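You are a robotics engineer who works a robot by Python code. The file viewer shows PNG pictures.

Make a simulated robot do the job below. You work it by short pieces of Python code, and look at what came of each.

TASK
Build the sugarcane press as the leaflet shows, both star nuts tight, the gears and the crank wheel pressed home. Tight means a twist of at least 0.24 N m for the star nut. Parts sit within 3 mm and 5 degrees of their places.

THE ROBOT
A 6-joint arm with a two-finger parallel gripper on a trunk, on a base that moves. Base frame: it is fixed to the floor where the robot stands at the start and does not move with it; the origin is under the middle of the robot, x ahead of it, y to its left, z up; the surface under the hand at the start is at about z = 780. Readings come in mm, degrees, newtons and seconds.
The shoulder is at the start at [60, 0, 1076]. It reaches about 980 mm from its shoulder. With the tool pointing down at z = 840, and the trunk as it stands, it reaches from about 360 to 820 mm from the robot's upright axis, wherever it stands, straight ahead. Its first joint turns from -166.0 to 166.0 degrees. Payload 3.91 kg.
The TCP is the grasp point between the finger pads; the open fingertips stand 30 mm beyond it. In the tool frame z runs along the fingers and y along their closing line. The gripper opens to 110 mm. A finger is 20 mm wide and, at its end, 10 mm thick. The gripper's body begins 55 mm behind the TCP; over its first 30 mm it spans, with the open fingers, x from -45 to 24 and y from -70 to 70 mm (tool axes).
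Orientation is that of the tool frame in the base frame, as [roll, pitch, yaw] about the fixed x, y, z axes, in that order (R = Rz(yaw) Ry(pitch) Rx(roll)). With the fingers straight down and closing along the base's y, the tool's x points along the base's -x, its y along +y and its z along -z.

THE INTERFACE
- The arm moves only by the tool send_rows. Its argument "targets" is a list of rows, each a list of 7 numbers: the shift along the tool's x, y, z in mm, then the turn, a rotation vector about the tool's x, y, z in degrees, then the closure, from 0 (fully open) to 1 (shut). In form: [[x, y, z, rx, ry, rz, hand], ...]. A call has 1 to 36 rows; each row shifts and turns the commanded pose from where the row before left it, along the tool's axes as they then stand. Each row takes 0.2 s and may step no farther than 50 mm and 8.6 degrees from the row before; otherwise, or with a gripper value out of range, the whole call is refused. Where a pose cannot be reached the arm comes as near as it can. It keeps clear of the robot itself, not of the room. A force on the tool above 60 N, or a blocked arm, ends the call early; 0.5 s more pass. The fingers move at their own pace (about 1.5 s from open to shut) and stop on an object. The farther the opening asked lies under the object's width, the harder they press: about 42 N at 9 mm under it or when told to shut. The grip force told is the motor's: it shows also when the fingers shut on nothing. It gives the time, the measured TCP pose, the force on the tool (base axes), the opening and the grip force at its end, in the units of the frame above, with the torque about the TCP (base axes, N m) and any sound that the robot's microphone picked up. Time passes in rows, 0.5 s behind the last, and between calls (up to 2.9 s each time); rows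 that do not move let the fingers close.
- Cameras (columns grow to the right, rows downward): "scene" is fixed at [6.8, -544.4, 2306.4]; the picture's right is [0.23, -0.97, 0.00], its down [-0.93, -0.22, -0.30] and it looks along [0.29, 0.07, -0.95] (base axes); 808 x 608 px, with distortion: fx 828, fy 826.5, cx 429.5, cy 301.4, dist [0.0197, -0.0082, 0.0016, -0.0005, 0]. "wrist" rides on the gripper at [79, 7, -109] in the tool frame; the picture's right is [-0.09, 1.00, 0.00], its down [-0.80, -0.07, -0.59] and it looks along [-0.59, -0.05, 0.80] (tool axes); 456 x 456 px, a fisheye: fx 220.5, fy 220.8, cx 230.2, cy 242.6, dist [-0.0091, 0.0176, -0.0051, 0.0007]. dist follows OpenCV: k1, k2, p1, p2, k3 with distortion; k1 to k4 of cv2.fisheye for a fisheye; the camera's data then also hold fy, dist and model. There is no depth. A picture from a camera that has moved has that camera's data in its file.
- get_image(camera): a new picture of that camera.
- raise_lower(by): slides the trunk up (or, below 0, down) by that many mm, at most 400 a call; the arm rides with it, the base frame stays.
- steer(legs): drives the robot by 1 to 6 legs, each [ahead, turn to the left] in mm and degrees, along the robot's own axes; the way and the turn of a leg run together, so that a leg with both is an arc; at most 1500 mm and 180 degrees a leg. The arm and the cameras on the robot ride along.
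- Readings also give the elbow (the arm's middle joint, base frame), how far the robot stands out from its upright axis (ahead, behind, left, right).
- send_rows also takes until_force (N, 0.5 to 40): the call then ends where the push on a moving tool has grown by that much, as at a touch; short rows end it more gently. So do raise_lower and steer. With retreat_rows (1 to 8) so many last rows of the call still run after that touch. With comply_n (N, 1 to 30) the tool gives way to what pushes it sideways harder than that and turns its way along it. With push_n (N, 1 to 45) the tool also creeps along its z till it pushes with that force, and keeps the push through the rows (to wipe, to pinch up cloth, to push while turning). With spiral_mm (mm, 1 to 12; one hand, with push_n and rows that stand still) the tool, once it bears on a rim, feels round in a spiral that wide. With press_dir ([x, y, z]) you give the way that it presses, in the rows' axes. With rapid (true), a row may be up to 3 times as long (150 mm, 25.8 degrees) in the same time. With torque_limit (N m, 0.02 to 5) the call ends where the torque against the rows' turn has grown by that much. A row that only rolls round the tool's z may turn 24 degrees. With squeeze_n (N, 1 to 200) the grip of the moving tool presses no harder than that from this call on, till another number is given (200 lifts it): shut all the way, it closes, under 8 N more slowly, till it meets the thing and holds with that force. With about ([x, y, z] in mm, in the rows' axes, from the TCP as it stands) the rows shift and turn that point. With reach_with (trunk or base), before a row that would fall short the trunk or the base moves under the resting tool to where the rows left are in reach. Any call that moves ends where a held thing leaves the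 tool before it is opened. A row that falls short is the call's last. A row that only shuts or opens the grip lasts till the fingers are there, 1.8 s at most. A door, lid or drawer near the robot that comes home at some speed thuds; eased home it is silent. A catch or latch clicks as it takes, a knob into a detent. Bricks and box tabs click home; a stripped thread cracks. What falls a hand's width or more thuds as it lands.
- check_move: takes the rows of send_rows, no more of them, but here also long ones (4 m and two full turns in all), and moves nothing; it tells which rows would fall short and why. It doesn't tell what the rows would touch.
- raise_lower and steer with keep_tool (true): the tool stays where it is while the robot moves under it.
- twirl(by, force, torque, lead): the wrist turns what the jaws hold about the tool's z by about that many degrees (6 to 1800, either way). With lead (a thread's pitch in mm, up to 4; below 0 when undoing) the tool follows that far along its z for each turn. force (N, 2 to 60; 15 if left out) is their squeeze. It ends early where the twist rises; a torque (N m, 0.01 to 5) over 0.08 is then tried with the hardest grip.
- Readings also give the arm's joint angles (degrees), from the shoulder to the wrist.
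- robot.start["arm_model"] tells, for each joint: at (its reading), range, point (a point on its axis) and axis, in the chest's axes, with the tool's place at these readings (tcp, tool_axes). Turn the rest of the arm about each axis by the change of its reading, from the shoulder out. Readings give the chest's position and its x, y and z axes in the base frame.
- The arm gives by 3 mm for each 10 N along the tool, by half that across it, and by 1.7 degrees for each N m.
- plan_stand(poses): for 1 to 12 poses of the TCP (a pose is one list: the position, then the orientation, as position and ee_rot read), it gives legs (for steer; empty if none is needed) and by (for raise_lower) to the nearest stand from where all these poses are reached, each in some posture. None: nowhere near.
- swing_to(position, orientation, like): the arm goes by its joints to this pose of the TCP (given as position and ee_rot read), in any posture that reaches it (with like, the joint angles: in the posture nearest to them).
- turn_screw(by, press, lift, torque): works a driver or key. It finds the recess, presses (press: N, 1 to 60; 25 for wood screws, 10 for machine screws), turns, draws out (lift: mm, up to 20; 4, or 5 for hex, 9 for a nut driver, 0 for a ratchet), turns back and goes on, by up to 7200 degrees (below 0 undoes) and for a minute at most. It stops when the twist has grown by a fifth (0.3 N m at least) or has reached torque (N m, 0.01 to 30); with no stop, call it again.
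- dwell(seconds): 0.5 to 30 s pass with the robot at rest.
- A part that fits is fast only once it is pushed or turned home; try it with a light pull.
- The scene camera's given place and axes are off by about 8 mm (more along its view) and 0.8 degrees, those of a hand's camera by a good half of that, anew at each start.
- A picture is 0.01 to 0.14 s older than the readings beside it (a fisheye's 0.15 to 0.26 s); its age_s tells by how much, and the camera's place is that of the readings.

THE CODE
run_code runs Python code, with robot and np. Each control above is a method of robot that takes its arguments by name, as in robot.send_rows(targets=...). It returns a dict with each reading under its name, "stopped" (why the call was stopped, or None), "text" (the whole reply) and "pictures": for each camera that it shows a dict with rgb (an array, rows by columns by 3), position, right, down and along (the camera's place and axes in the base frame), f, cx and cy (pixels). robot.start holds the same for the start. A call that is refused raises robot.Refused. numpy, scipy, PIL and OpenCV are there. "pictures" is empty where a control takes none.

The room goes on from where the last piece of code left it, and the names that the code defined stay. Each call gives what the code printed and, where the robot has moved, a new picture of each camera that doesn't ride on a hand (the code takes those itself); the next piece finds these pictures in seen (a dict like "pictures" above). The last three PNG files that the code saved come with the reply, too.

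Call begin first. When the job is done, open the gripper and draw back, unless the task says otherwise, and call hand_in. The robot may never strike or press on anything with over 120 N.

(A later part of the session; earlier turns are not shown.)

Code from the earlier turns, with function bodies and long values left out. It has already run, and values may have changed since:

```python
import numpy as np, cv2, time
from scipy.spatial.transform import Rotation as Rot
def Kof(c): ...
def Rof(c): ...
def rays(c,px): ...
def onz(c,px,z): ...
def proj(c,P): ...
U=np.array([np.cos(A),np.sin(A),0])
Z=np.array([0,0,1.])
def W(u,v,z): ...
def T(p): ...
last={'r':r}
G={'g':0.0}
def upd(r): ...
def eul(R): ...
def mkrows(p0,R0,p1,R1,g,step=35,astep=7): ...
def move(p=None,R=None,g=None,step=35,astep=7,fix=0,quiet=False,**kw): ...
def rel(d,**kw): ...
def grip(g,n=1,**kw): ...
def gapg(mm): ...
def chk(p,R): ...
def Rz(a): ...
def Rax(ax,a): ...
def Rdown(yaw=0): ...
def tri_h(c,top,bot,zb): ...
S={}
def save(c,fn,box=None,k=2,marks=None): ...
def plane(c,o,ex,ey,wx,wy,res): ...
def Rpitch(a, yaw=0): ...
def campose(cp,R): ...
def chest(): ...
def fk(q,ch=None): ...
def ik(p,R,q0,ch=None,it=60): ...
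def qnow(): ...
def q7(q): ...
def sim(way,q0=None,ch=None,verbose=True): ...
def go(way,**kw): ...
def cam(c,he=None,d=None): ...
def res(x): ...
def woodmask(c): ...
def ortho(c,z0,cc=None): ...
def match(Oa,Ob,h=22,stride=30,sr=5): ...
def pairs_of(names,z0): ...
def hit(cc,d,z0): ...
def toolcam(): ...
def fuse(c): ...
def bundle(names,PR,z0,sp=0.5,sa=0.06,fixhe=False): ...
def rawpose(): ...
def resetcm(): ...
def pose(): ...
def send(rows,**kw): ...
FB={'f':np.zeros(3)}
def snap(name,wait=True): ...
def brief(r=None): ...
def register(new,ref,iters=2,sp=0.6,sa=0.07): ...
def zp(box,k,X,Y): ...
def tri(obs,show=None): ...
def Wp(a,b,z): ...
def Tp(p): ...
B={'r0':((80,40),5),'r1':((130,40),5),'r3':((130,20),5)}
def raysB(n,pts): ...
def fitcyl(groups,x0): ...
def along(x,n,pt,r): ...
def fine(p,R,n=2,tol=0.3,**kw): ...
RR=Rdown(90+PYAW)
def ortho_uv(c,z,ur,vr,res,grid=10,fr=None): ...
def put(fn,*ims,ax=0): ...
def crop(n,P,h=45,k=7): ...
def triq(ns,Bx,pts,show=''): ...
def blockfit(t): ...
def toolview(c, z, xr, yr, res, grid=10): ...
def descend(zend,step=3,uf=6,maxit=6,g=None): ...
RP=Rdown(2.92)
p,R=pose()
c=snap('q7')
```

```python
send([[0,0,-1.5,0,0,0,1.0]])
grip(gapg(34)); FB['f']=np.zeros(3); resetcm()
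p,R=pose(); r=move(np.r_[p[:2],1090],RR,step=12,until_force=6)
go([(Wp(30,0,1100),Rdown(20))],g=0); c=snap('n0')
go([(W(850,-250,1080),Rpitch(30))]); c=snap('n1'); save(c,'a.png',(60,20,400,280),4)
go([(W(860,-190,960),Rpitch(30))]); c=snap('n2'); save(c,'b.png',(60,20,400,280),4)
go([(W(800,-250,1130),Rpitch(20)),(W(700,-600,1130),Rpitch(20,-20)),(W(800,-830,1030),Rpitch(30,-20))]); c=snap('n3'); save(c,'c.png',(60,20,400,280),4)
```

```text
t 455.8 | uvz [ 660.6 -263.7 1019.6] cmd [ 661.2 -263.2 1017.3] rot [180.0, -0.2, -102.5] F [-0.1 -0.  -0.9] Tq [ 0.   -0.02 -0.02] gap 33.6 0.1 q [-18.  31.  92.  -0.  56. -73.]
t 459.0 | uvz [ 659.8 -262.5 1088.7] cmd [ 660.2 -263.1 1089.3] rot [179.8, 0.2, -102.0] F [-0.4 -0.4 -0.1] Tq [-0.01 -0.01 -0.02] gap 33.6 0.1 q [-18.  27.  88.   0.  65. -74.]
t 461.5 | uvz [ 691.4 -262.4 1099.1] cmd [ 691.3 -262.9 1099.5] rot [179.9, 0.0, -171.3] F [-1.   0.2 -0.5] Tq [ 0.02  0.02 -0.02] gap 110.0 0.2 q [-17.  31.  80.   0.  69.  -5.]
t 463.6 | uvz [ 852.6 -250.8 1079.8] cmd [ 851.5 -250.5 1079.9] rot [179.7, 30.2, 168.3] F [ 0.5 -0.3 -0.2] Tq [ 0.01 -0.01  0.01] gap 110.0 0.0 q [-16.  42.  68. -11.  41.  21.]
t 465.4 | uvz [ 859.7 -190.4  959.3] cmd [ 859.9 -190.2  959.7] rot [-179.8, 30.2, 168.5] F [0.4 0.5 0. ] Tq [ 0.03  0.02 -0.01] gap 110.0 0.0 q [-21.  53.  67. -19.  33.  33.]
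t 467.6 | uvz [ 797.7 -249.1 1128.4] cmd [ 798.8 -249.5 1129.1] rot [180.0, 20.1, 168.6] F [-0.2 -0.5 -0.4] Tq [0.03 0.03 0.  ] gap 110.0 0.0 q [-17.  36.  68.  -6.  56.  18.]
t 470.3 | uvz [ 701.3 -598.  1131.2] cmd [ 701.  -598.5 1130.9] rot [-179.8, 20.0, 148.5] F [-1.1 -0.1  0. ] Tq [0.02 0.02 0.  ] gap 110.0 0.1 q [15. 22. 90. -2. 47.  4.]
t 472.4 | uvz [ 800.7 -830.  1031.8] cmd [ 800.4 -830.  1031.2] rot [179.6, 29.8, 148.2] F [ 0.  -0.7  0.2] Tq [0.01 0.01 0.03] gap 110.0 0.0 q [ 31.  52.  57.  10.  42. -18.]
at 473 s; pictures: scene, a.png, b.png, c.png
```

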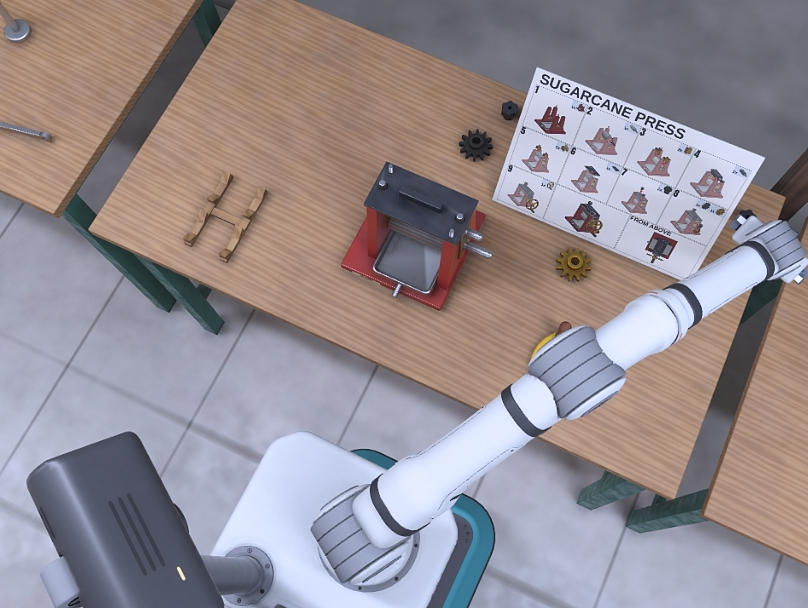

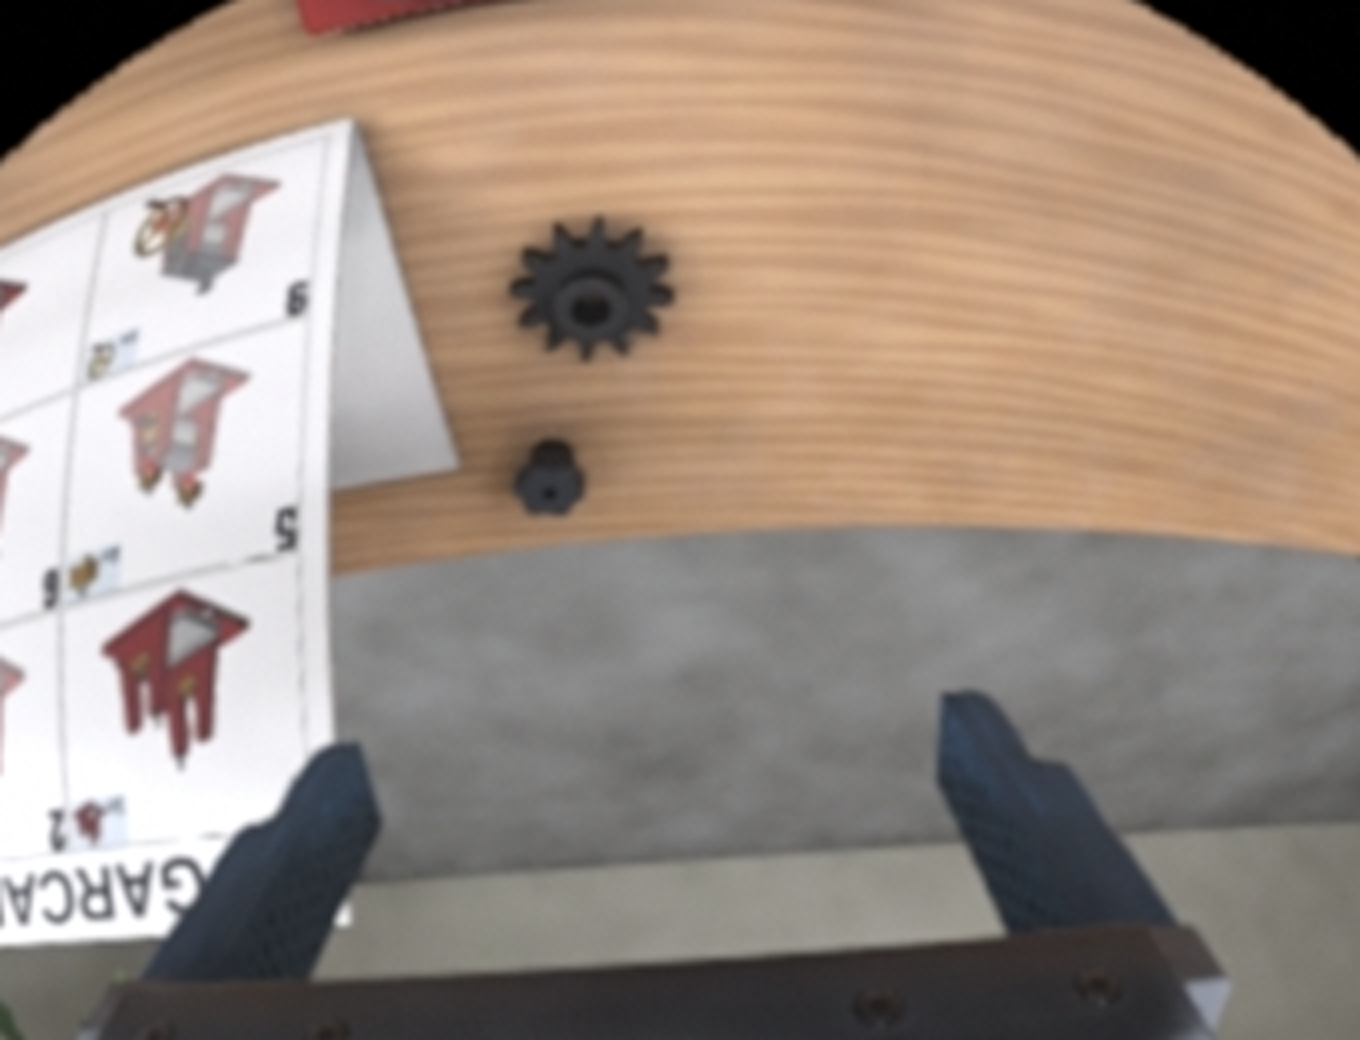

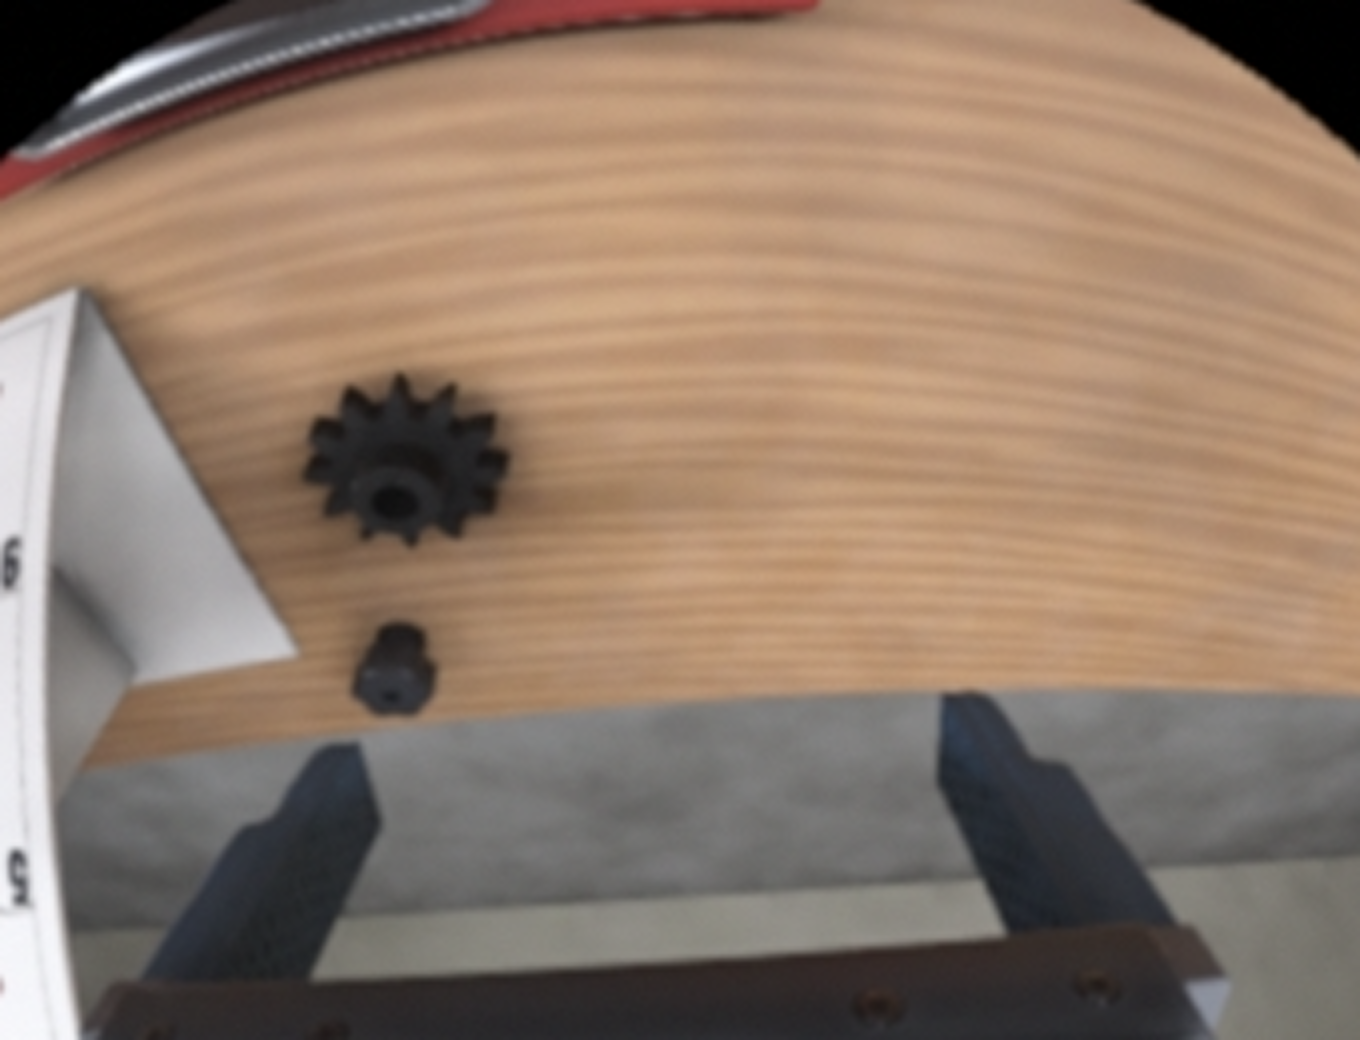

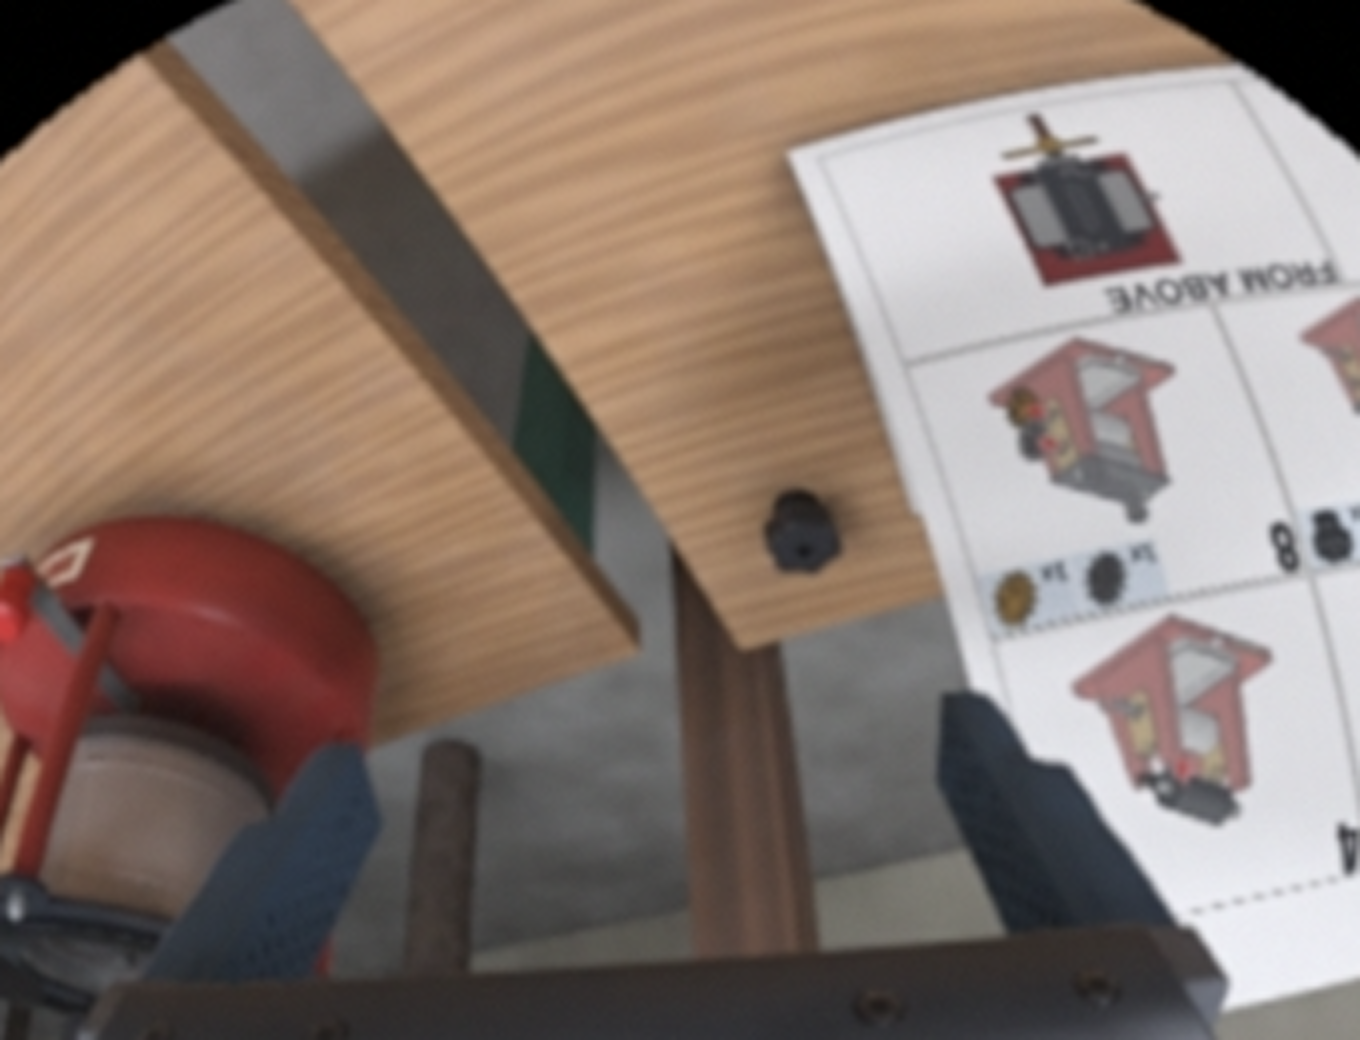

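```python
for n in ('n1','n2','n3'): B[n]=((60,20),4)
def pz(n,pt,z): return T(onz(cam(S[n]),zp(*B[n],*pt),z)[0])
def trib(d,show): return tri([(n,zp(*B[n],*p)) for n,p in d.items()],show)
n1top=trib({'n1':(549,492),'n2':(391,695)},'nut1 top')
gK=trib({'n1':(589,310),'n2':(393,502)},'gearK hub top')
print('leaflet BL',pz('n1',(352,119),781),pz('n2',(79,289),781),'foot back',pz('n1',(458,468),781),pz('n2',(298,654),781))
print('leaflet BR',pz('n3',(788,153),781),'table corner',pz('n3',(745,650),780))
print('nut2',pz('n3',(804,551),T(n1top)[2]))
print('red base',[pz('n3',p,830) for p in ((190,520),(320,570),(378,660))])
save(S['p1'],'a.png',(0,180,130,360),7); save(S['c9'],'b.png',(0,180,130,360),7); save(S['n3'],'c.png',(0,120,200,400),5)
cL=cam(S['L1']); 
TLc=tri([('L1',(685/2-.5,434/2-.5)),('n1',zp(*B['n1'],351,925))],'leaf TL')
TRc=tri([('L1',(58/2-.5,487/2-.5)),('p0',(0,0))][:1]+[('L1',(58/2-.5,487/2-.5))]) if False else None
d=rays(cL,(58/2-.5,487/2-.5))[0]; t=(TLc[2]-cL['position'][2])/d[2]; print('TR',T(cL['position']+t*d))
```

```text
nut1 top [1002.8 -306.9  810.8] res [0.1 0.1]
gearK hub top [ 907.9 -273.7  805.8] res [0.2 0.2]
leaflet BL [ 810.17 -352.55  781.  ] [ 811.09 -353.74  781.  ] foot back [1001.91 -355.93  781.  ] [1001.9  -356.14  781.  ]
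leaflet BR [ 802.8 -770.9  781. ] table corner [1059.74 -887.47  780.  ]
nut2 [ 968.62 -826.94  810.81]
red base [array([  802.19, -1031.21,   830.  ]), array([  857.99, -1005.99,   830.  ]), array([  919.92, -1024.98,   830.  ])]
leaf TL [ 960.1 -353.5 1045. ] res [0.4 0.4]
TR [ 949.19 -776.88 1044.96]
at 473 s; pictures: a.png, b.png, c.png
```

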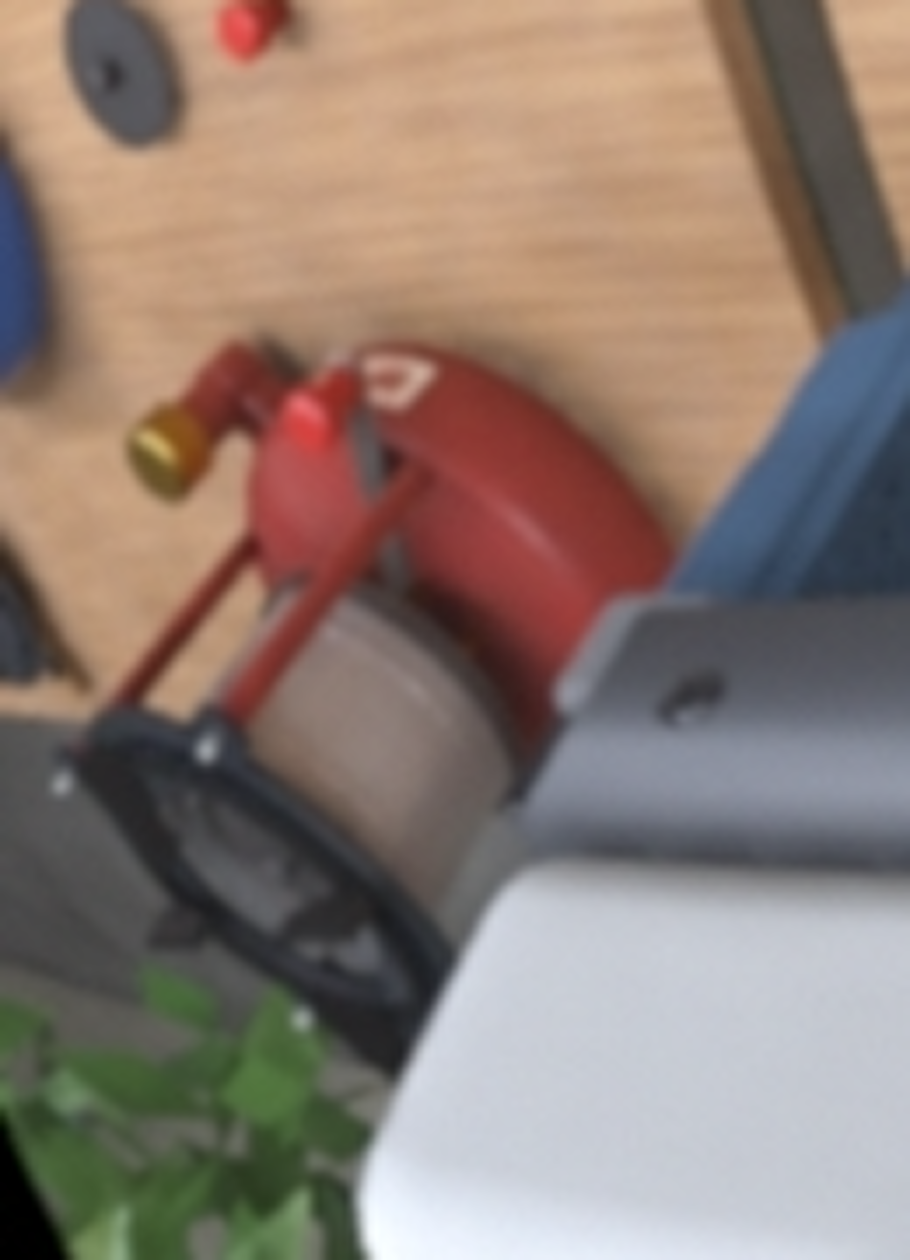

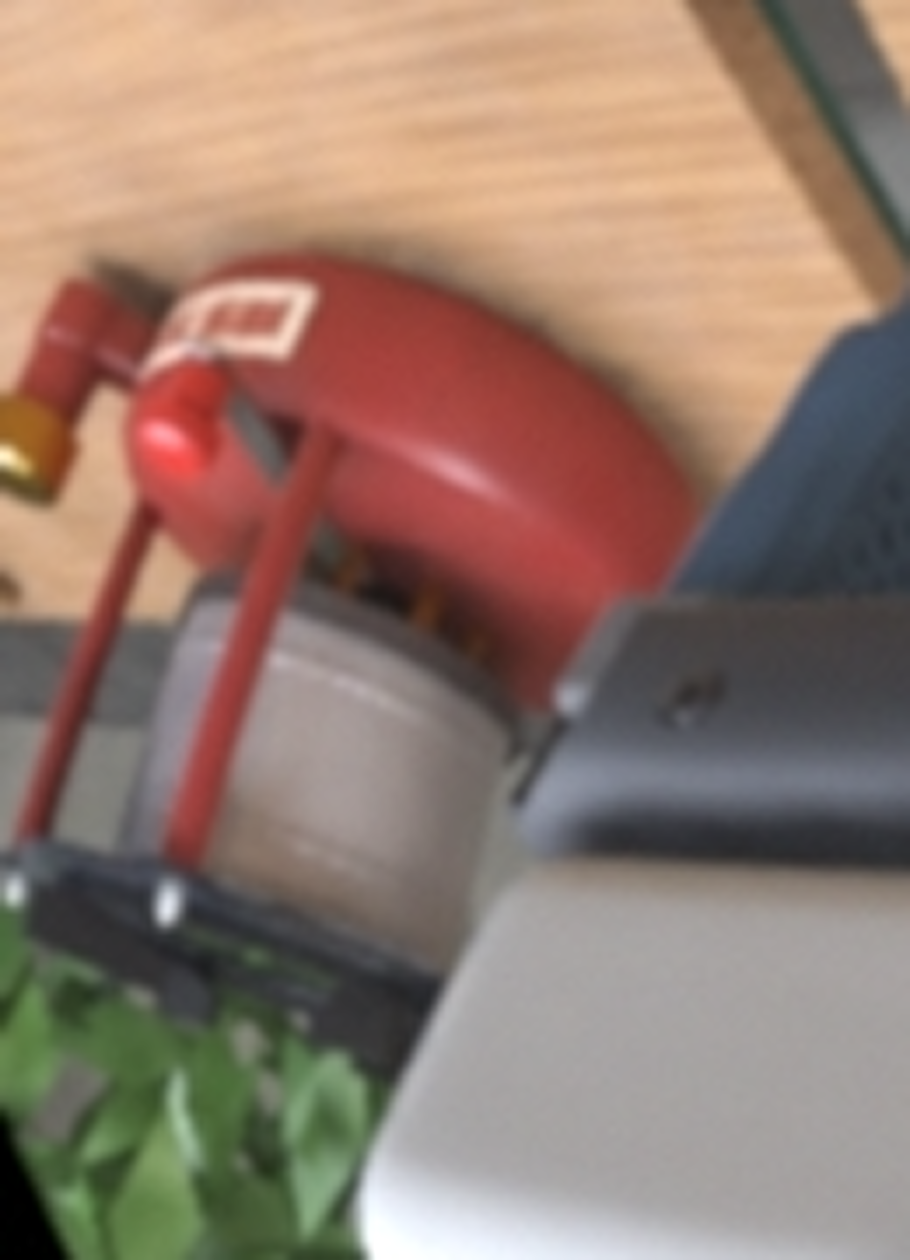

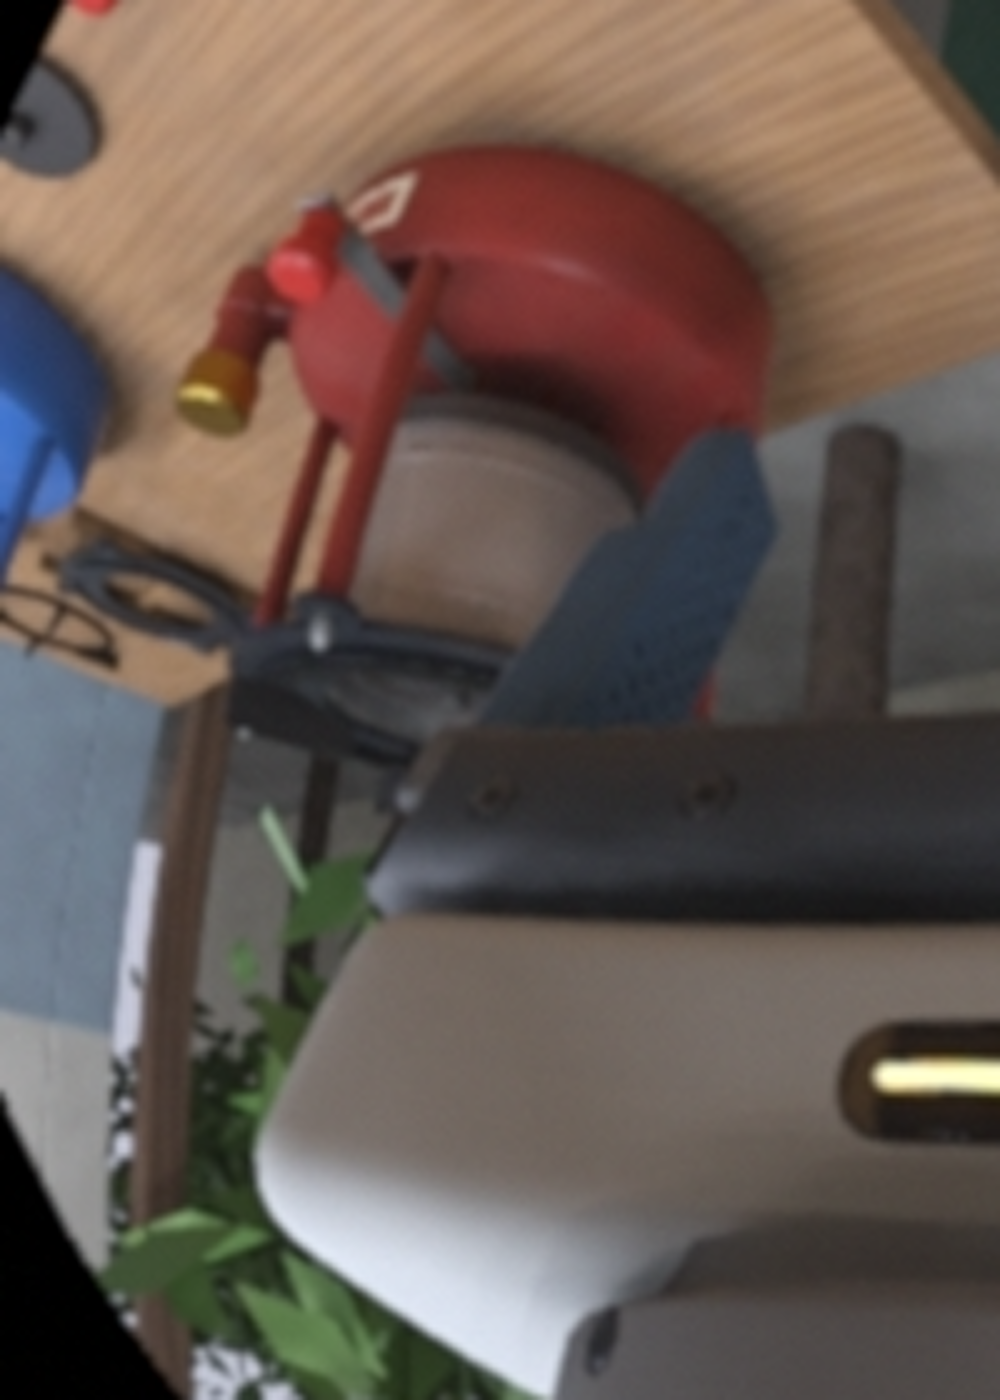

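```python
ims=[ortho_uv(cam(S[n]),0,(-900,900),(-1700,300),3,grid=200) for n in ('c7','c6','q2','q1')]
put('a.png',np.hstack(ims[:2]),np.hstack(ims[2:]))
print(last['r']['robot x, y, heading'],T(last['r']['chest position']))
```

```text
[-31.5, -418.1, -13.3] [  55.27 -415.11 1076.1 ]
at 473 s; pictures: a.png
```

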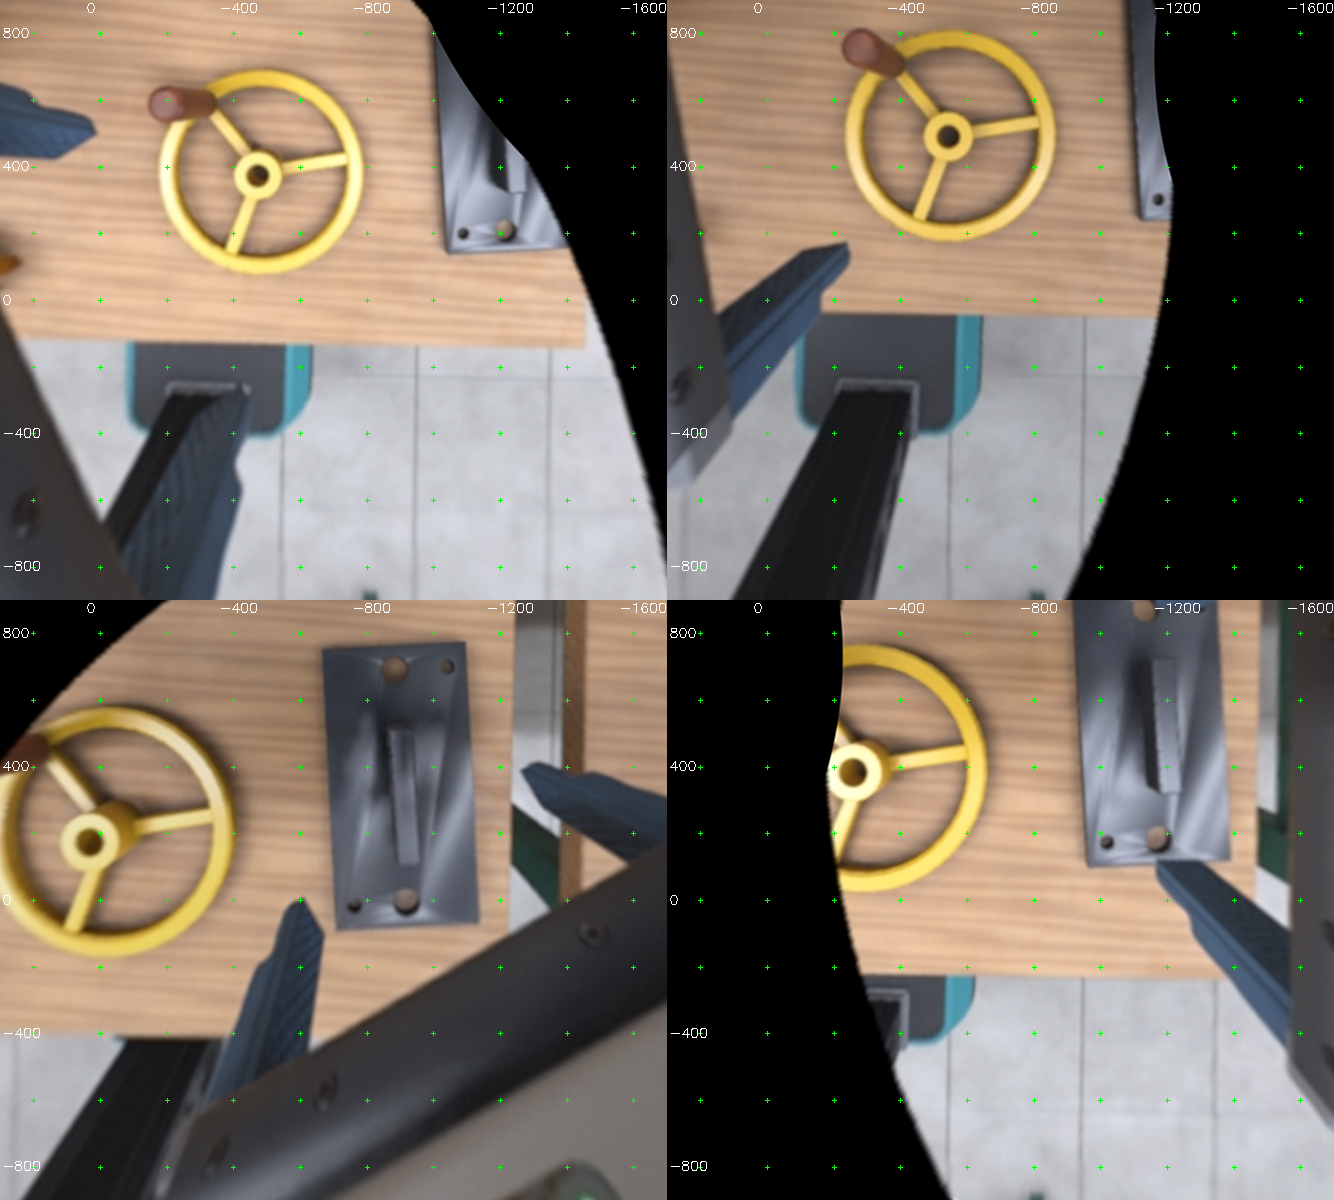

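```python
def rob():
    r=last['r']; h=r['robot x, y, heading'][2]+11.5; p=T(r['chest position']); print('robot u,v',p.round(0),'heading',round(h,1)); return p,h
def drive(legs,**kw):
    r=upd(robot.steer(legs=[[float(a),float(b)] for a,b in legs],**kw)); resetcm(); brief(r); rob(); return r
go([(W(680,-700,1130),Rpitch(10,-10)),(W(500,-430,1150),Rdown(0))])
drive([[0,-88.2],[275,0],[0,90]])
```

```text
t 474.8 | uvz [ 682.4 -701.8 1130.6] cmd [ 681.4 -701.1 1130.4] rot [-179.7, 10.2, 158.8] F [-1.   0.7 -0.6] Tq [ 0.02  0.01 -0.01] gap 110.0 0.0 q [ 26.  30.  76.   3.  64. -19.]
   !! off the command by [-5.42  0.38 -1.5 ]
t 477.2 | uvz [ 494.6 -429.6 1148.5] cmd [ 496.1 -429.7 1148.9] rot [-179.9, -0.1, 168.7] F [ 0.1 -0.7  0.5] Tq [-0.01 -0.01  0.03] gap 110.0 0.1 q [  0.  -1. 116.  -0.  65.  -2.]
t 487.7 | uvz [ 493.5 -706.8 1149.1] cmd [ 493.5 -706.8 1149.1] rot [180.0, -0.3, 169.6] F [ 0.3  0.2 -0.4] Tq [ 0.    0.   -0.01] gap 110.0 0.1 q [  0.  -1. 116.   0.  65.  -2.]
robot u,v [  55. -701. 1077.] heading -0.7
at 488 s; pictures: scene
```

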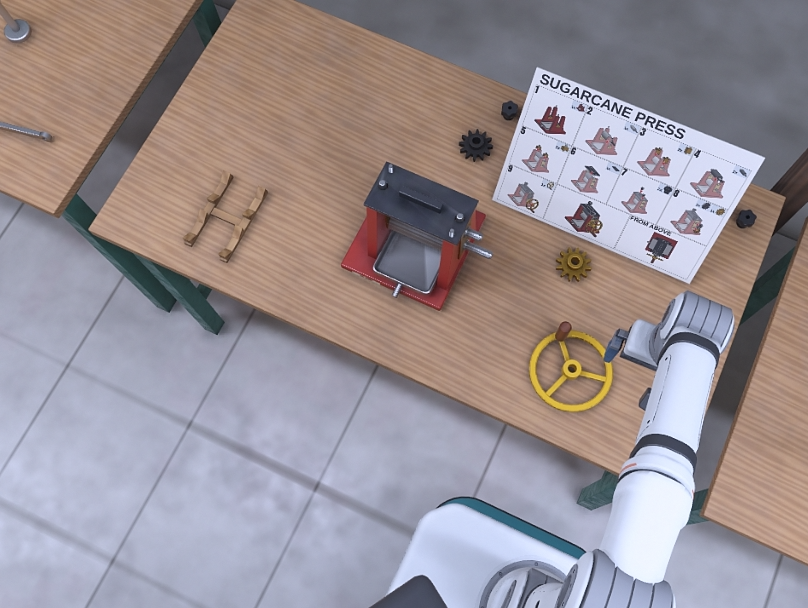

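```python
def boxpts(xr,yr,zr,n=5):
    return np.array([(x,y,z) for x in np.linspace(*xr,n) for y in np.linspace(*yr,2*n) for z in np.linspace(*zr,3)])
HP=np.vstack([boxpts((-45,24),(-70,70),(-85,-55)),boxpts((-50,40),(-80,80),(-135,-85)),boxpts((-10,10),(-45,45),(-55,30))])
def spheres(q,ch=None):
    p,R,pts,axs=fk(q,ch); P=[p+HP@R.T]; r=[np.zeros(len(HP))]
    P.append([p+R@[85,10,-125]]); r.append([25])
    P.append([p+R@[0,0,z] for z in(-140,-170)]); r.append([45,45])
    wc=pts[4]; P.append([wc]); r.append([58])
    P.append([wc+(pts[3]-wc)*t for t in np.linspace(0,1,8)]); r.append([48]*8)
    P.append([pts[2]]); r.append([75])
    return np.vstack(P),np.concatenate(r)
LB0=W(810.6,-353,781); Lx=W(802.8,-773,781)-LB0; Ly=W(960,-353.5,1045)-LB0
def drect(P,o,a,b):
    s=np.clip((P-o)@a/(a@a),0,1); t=np.clip((P-o)@b/(b@b),0,1); return np.linalg.norm(P-o-s[:,None]*a-t[:,None]*b,axis=1)
def dbox(Pl,lo,hi): return np.linalg.norm(np.maximum(0,np.maximum(lo-Pl,Pl-hi)),axis=1)
def clear(q,ch=None):
    P,r=spheres(q,ch); Q=T(P)
    return dict(leaf=round((drect(P,LB0,Lx,Ly)-r).min()),stove=round((dbox(Q,np.array([760,-1300,780]),np.array([1020,-1015,1080]))-r).min()),press=round((dbox(Tp(P),np.array([-60,-92,780]),np.array([60,92,1006]))-r).min()),table=round((Q[:,2]-r).min()-780))
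def Rlean(az,t,yaw):
    # wrist leans toward azimuth az (table frame, degrees) by t; yaw as Rdown
    d=Rz(az)@U; return Rax(np.cross(Z,d),t)@Rdown(yaw)
cp,cR=chest(); ch2=(cp+U*80,cR)
for az,t in ((-120,25),(-130,25),(-130,30),(-140,30),(-120,30),(-110,25),(-140,35)):
    for yaw in (az+180,az):
        R=Rlean(az,t,yaw); p=W(968.6,-826.9,803)-R[:,2]*20
        q,e=ik(p,R,[10,60,60,0,60,-yaw],ch2); print(az,t,yaw,q.round(0),round(e,1),clear(q,ch2))
```

```text
-120 25 60 [ 15.  79.  34.  27.  63. -88.] 0.0 {'leaf': 21, 'stove': 48, 'press': 396, 'table': 10}
-120 25 -120 [15. 79. 34. 27. 63. 92.] 0.0 {'leaf': 25, 'stove': 48, 'press': 396, 'table': 10}
-130 25 50 [ 15.  74.  44.  28.  54. -81.] 0.0 {'leaf': 12, 'stove': 57, 'press': 401, 'table': 10}
-130 25 -130 [15. 74. 44. 28. 54. 99.] 0.0 {'leaf': 17, 'stove': 52, 'press': 401, 'table': 10}
-130 30 50 [ 16.  74.  47.  35.  52. -87.] 0.0 {'leaf': 19, 'stove': 44, 'press': 410, 'table': 9}
-130 30 -130 [16. 74. 47. 35. 52. 93.] 0.0 {'leaf': 22, 'stove': 44, 'press': 410, 'table': 9}
-140 30 40 [ 15.  70.  54.  37.  44. -80.] 0.0 {'leaf': 10, 'stove': 55, 'press': 412, 'table': 9}
-140 30 -140 [ 15.  70.  54.  37.  44. 100.] 0.0 {'leaf': 13, 'stove': 49, 'press': 412, 'table': 9}
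-120 30 60 [ 16.  79.  36.  33.  62. -92.] 0.0 {'leaf': 25, 'stove': 33, 'press': 405, 'table': 9}
-120 30 -120 [16. 79. 36. 33. 62. 88.] 0.0 {'leaf': 31, 'stove': 33, 'press': 405, 'table': 9}
-110 25 70 [ 15.  85.  22.  26.  73. -94.] 1.3 {'leaf': 25, 'stove': 38, 'press': 390, 'table': 10}
-110 25 -110 [15. 89. 14. 26. 77. 88.] 1.7 {'leaf': 35, 'stove': 41, 'press': 386, 'table': 10}
-140 35 40 [ 16.  70.  57.  46.  42. -89.] 0.0 {'leaf': 14, 'stove': 47, 'press': 420, 'table': 9}
-140 35 -140 [16. 70. 57. 46. 42. 91.] 0.0 {'leaf': 20, 'stove': 43, 'press': 420, 'table': 9}
at 488 s; pictures: none, as the robot has not moved
```

```python
drive([[80,0]])
def goc(way,minc=12,**kw):
    q=qnow(); p0,R0=pose(); worst={}
    for p1,R1 in way:
        dR=Rot.from_matrix(R0.T@R1).as_rotvec(); n=int(max(2,np.linalg.norm(p1-p0)/15,np.degrees(np.linalg.norm(dR))/4))
        for i in range(1,n+1):
            q,e=ik(p0+(p1-p0)*i/n,R0@Rot.from_rotvec(dR*i/n).as_matrix(),q)
            for k,v in clear(q).items(): worst[k]=min(worst.get(k,999),v)
        p0,R0=p1,R1
    print('clearance',worst)
    if min(v for k,v in worst.items() if k not in kw.get('skip',()) and k!='table')<minc: raise RuntimeError('too close')
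    kw.pop('skip',None)
    return go(way,**kw)
RN=Rlean(-120,25,60)
goc([(W(760,-820,1000),Rdown(30))]); c=snap('n4'); save(c,'a.png',(0,20,456,400),3)
goc([(W(850,-860,900),RN),(W(925,-850,880),RN)],g=gapg(60)); c=snap('n5'); save(c,'b.png',(100,60,360,280),5)
```

```text
t 489.3 | uvz [ 571.  -703.7 1149.1] cmd [ 571.  -703.7 1149.1] rot [-180.0, -0.2, 170.0] F [-0.2 -0.5  0.5] Tq [0.01 0.   0.01] gap 110.0 0.1 q [  0.  -1. 116.   0.  65.  -2.]
robot u,v [ 132. -700. 1076.] heading -0.2
clearance {'leaf': 129, 'stove': 106, 'press': 328, 'table': 190}
   !! off the command by [ 1.84  3.19 -2.1 ]
t 491.3 | uvz [ 761.8 -816.8  997.9] cmd [ 761.3 -817.7  998.5] rot [-180.0, 0.1, -161.7] F [0.7 0.7 0.1] Tq [-0.   -0.03 -0.01] gap 110.0 0.0 q [ 11.  35.  90.   0.  55. -42.]
clearance {'leaf': 34, 'stove': 22, 'press': 385, 'table': 69}
t 493.5 | uvz [ 848.  -859.9  899.7] cmd [ 848.8 -859.9  899.8] rot [179.9, 25.1, -131.3] F [-0.4  0.3 -0.8] Tq [ 0.01 -0.04  0.01] gap 60.4 0.1 q [  21.   53.   75.   32.   52. -101.]
t 494.8 | uvz [ 922.4 -850.9  877.9] cmd [ 923.9 -850.4  879.1] rot [180.0, 25.1, -131.4] F [-0.5  1.1 -0.2] Tq [ 0.   -0.02  0.03] gap 60.4 0.0 q [ 18.  66.  52.  29.  60. -92.]
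at 495 s; pictures: scene, a.png, b.png
```

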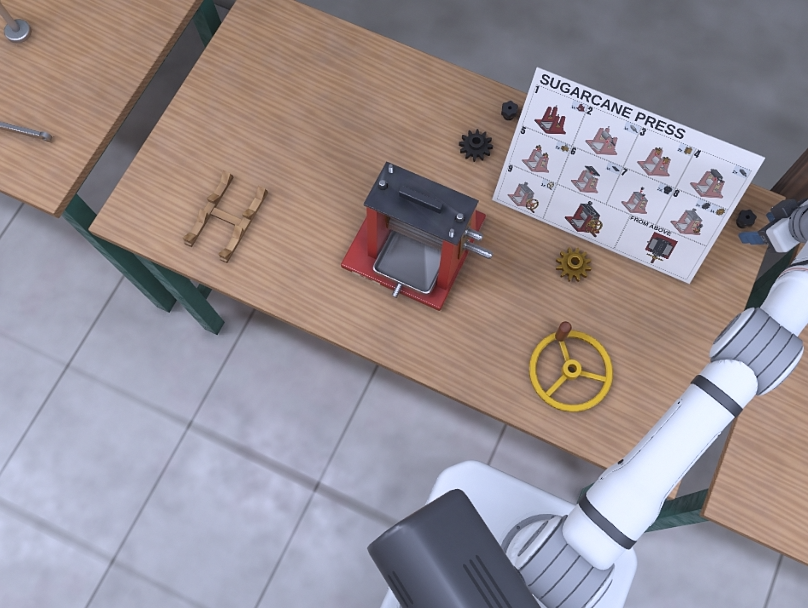

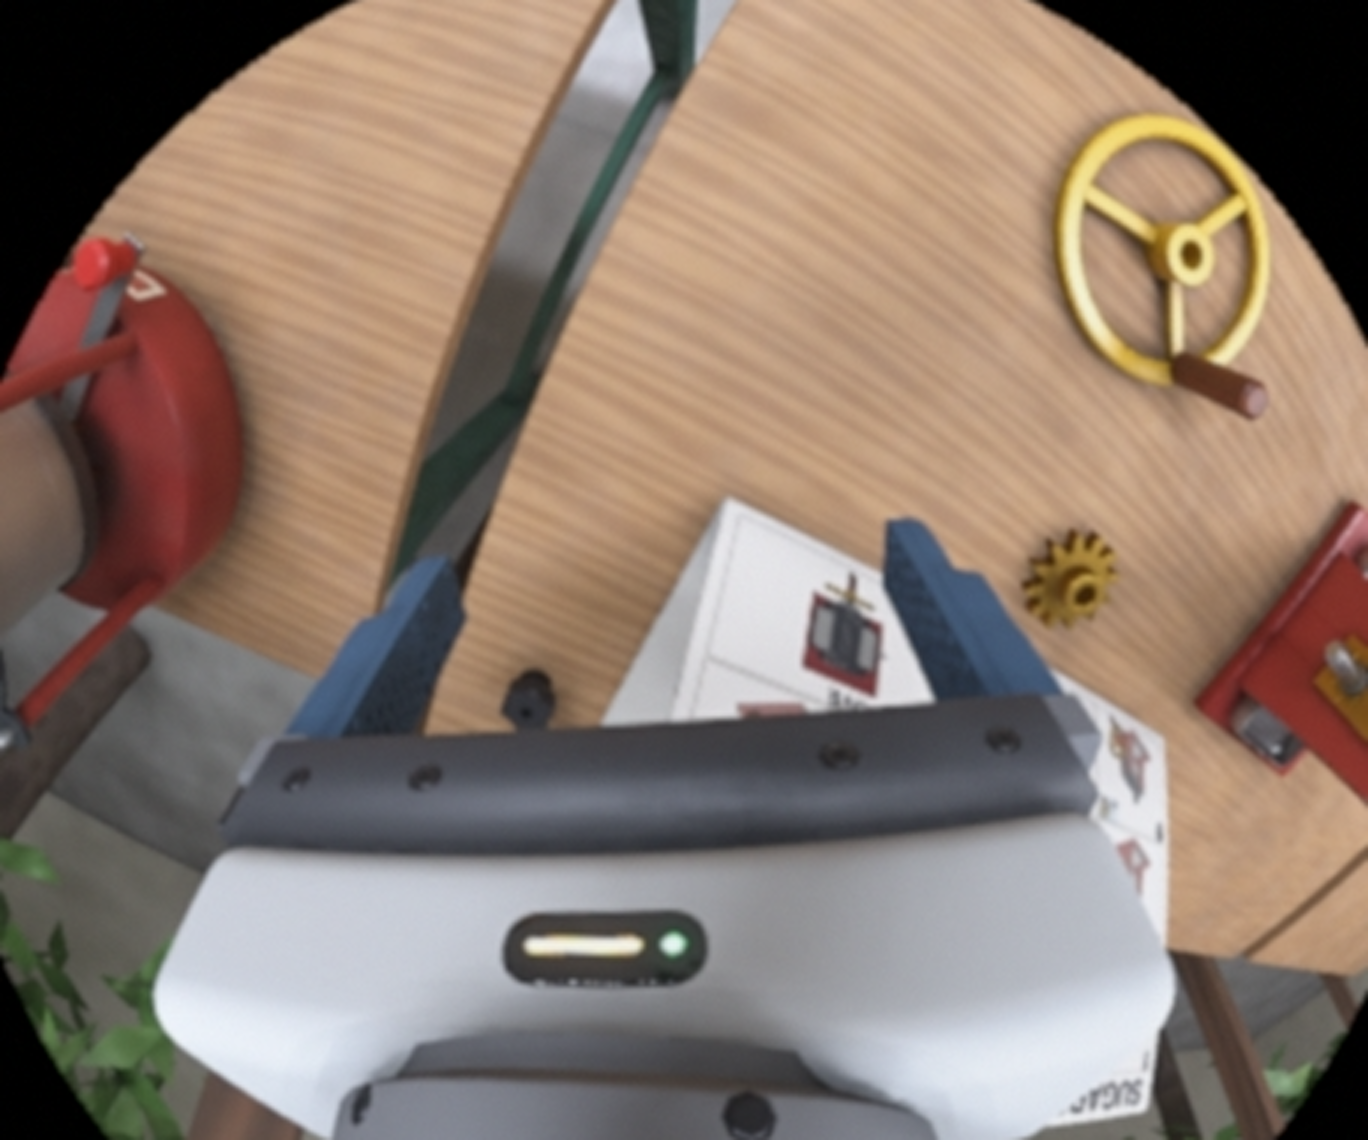

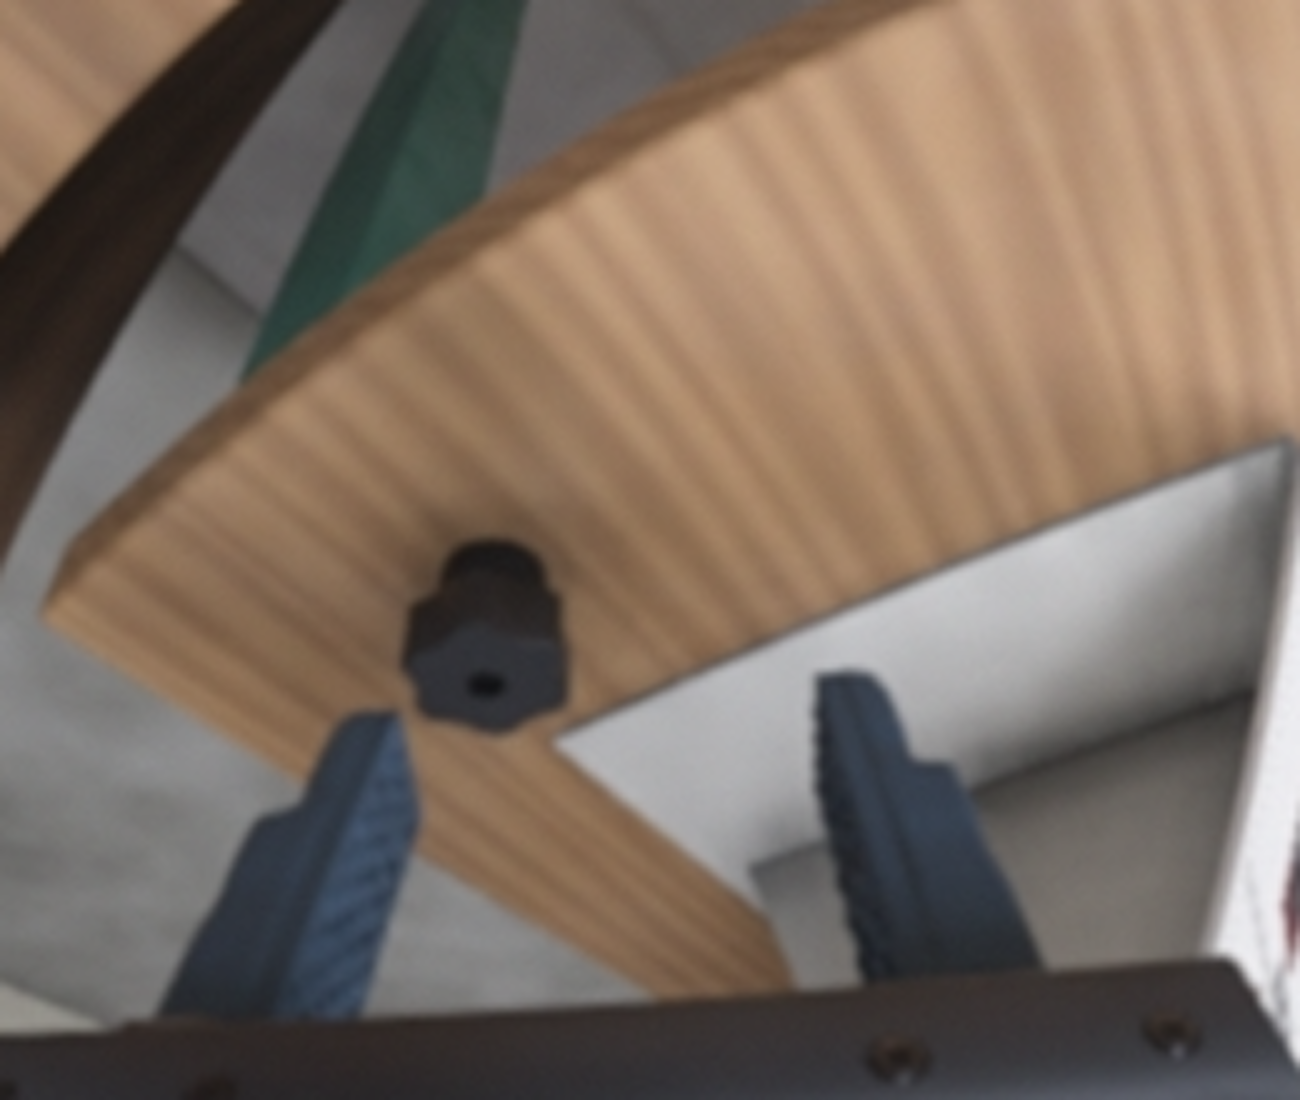

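```python
B['n4']=((0,20),3); B['n5']=((100,60),5)
n2top=trib({'n3':(804,551),'n4':(527,712),'n5':(486,684)},'nut2 top')
print(pz('n5',(486,684),810.8))
def enh(im,g=0.55): return (255*(im/255.)**g).astype(np.uint8)
put('a.png',*[enh(ortho_uv(cam(S[n]),T(n2top)[2],(935,1000),(-860,-795),0.12)) for n in ('n3','n5')],ax=1)
```

```text
nut2 top [ 968.5 -826.9  809.8] res [0.8 0.6 0.3]
[ 967.43 -827.97  810.8 ]
at 495 s; pictures: a.png
```

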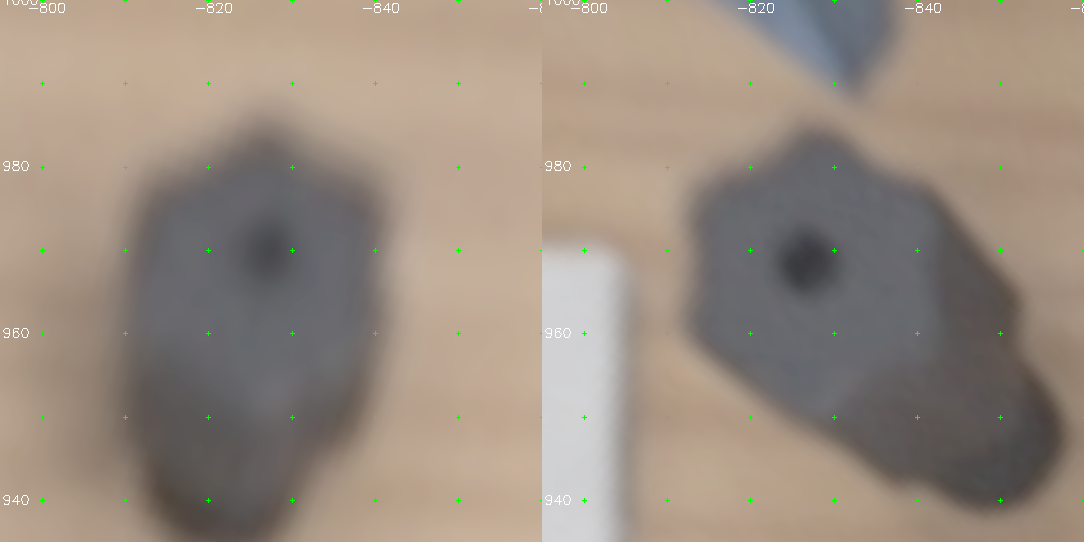

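```python
RN=Rlean(-121,25,59)
hc=W(968.3,-826.9,803.5); pg=hc-RN[:,2]*17
goc([(pg-RN[:,2]*45,RN)],g=gapg(52),step=15)
r=goc([(pg,RN)],step=5,until_force=4)
fine(pg,RN); c=snap('n6'); save(c,'a.png',(140,120,330,280),6)
```

```text
clearance {'leaf': 26, 'stove': 32, 'press': 411, 'table': 48}
t 496.4 | uvz [ 955.1 -849.1  861. ] cmd [ 954.9 -849.3  860.1] rot [179.8, 25.0, -132.5] F [0.1 0.  0. ] Tq [ 0.    0.04 -0.01] gap 52.6 0.1 q [ 17.  74.  38.  27.  65. -87.]
clearance {'leaf': 18, 'stove': 39, 'press': 393, 'table': 7}
t 498.9 | uvz [ 966.5 -833.3  820.4] cmd [ 965.1 -833.1  819.3] rot [179.8, 25.0, -132.5] F [ 0.3 -1.  -0.9] Tq [-0.01 -0.01 -0.02] gap 52.6 0.0 q [ 16.  80.  31.  27.  64. -86.]
t 499.7 | uvz [ 966.4 -833.1  820.4] cmd [ 964.9 -833.1  819.2] rot [-179.7, 24.8, -132.3] F [-1.1  0.4  0.5] Tq [0.   0.   0.02] gap 52.6 0.1 q [ 16.  80.  32.  27.  64. -86.]
at 500 s; pictures: scene, a.png
```

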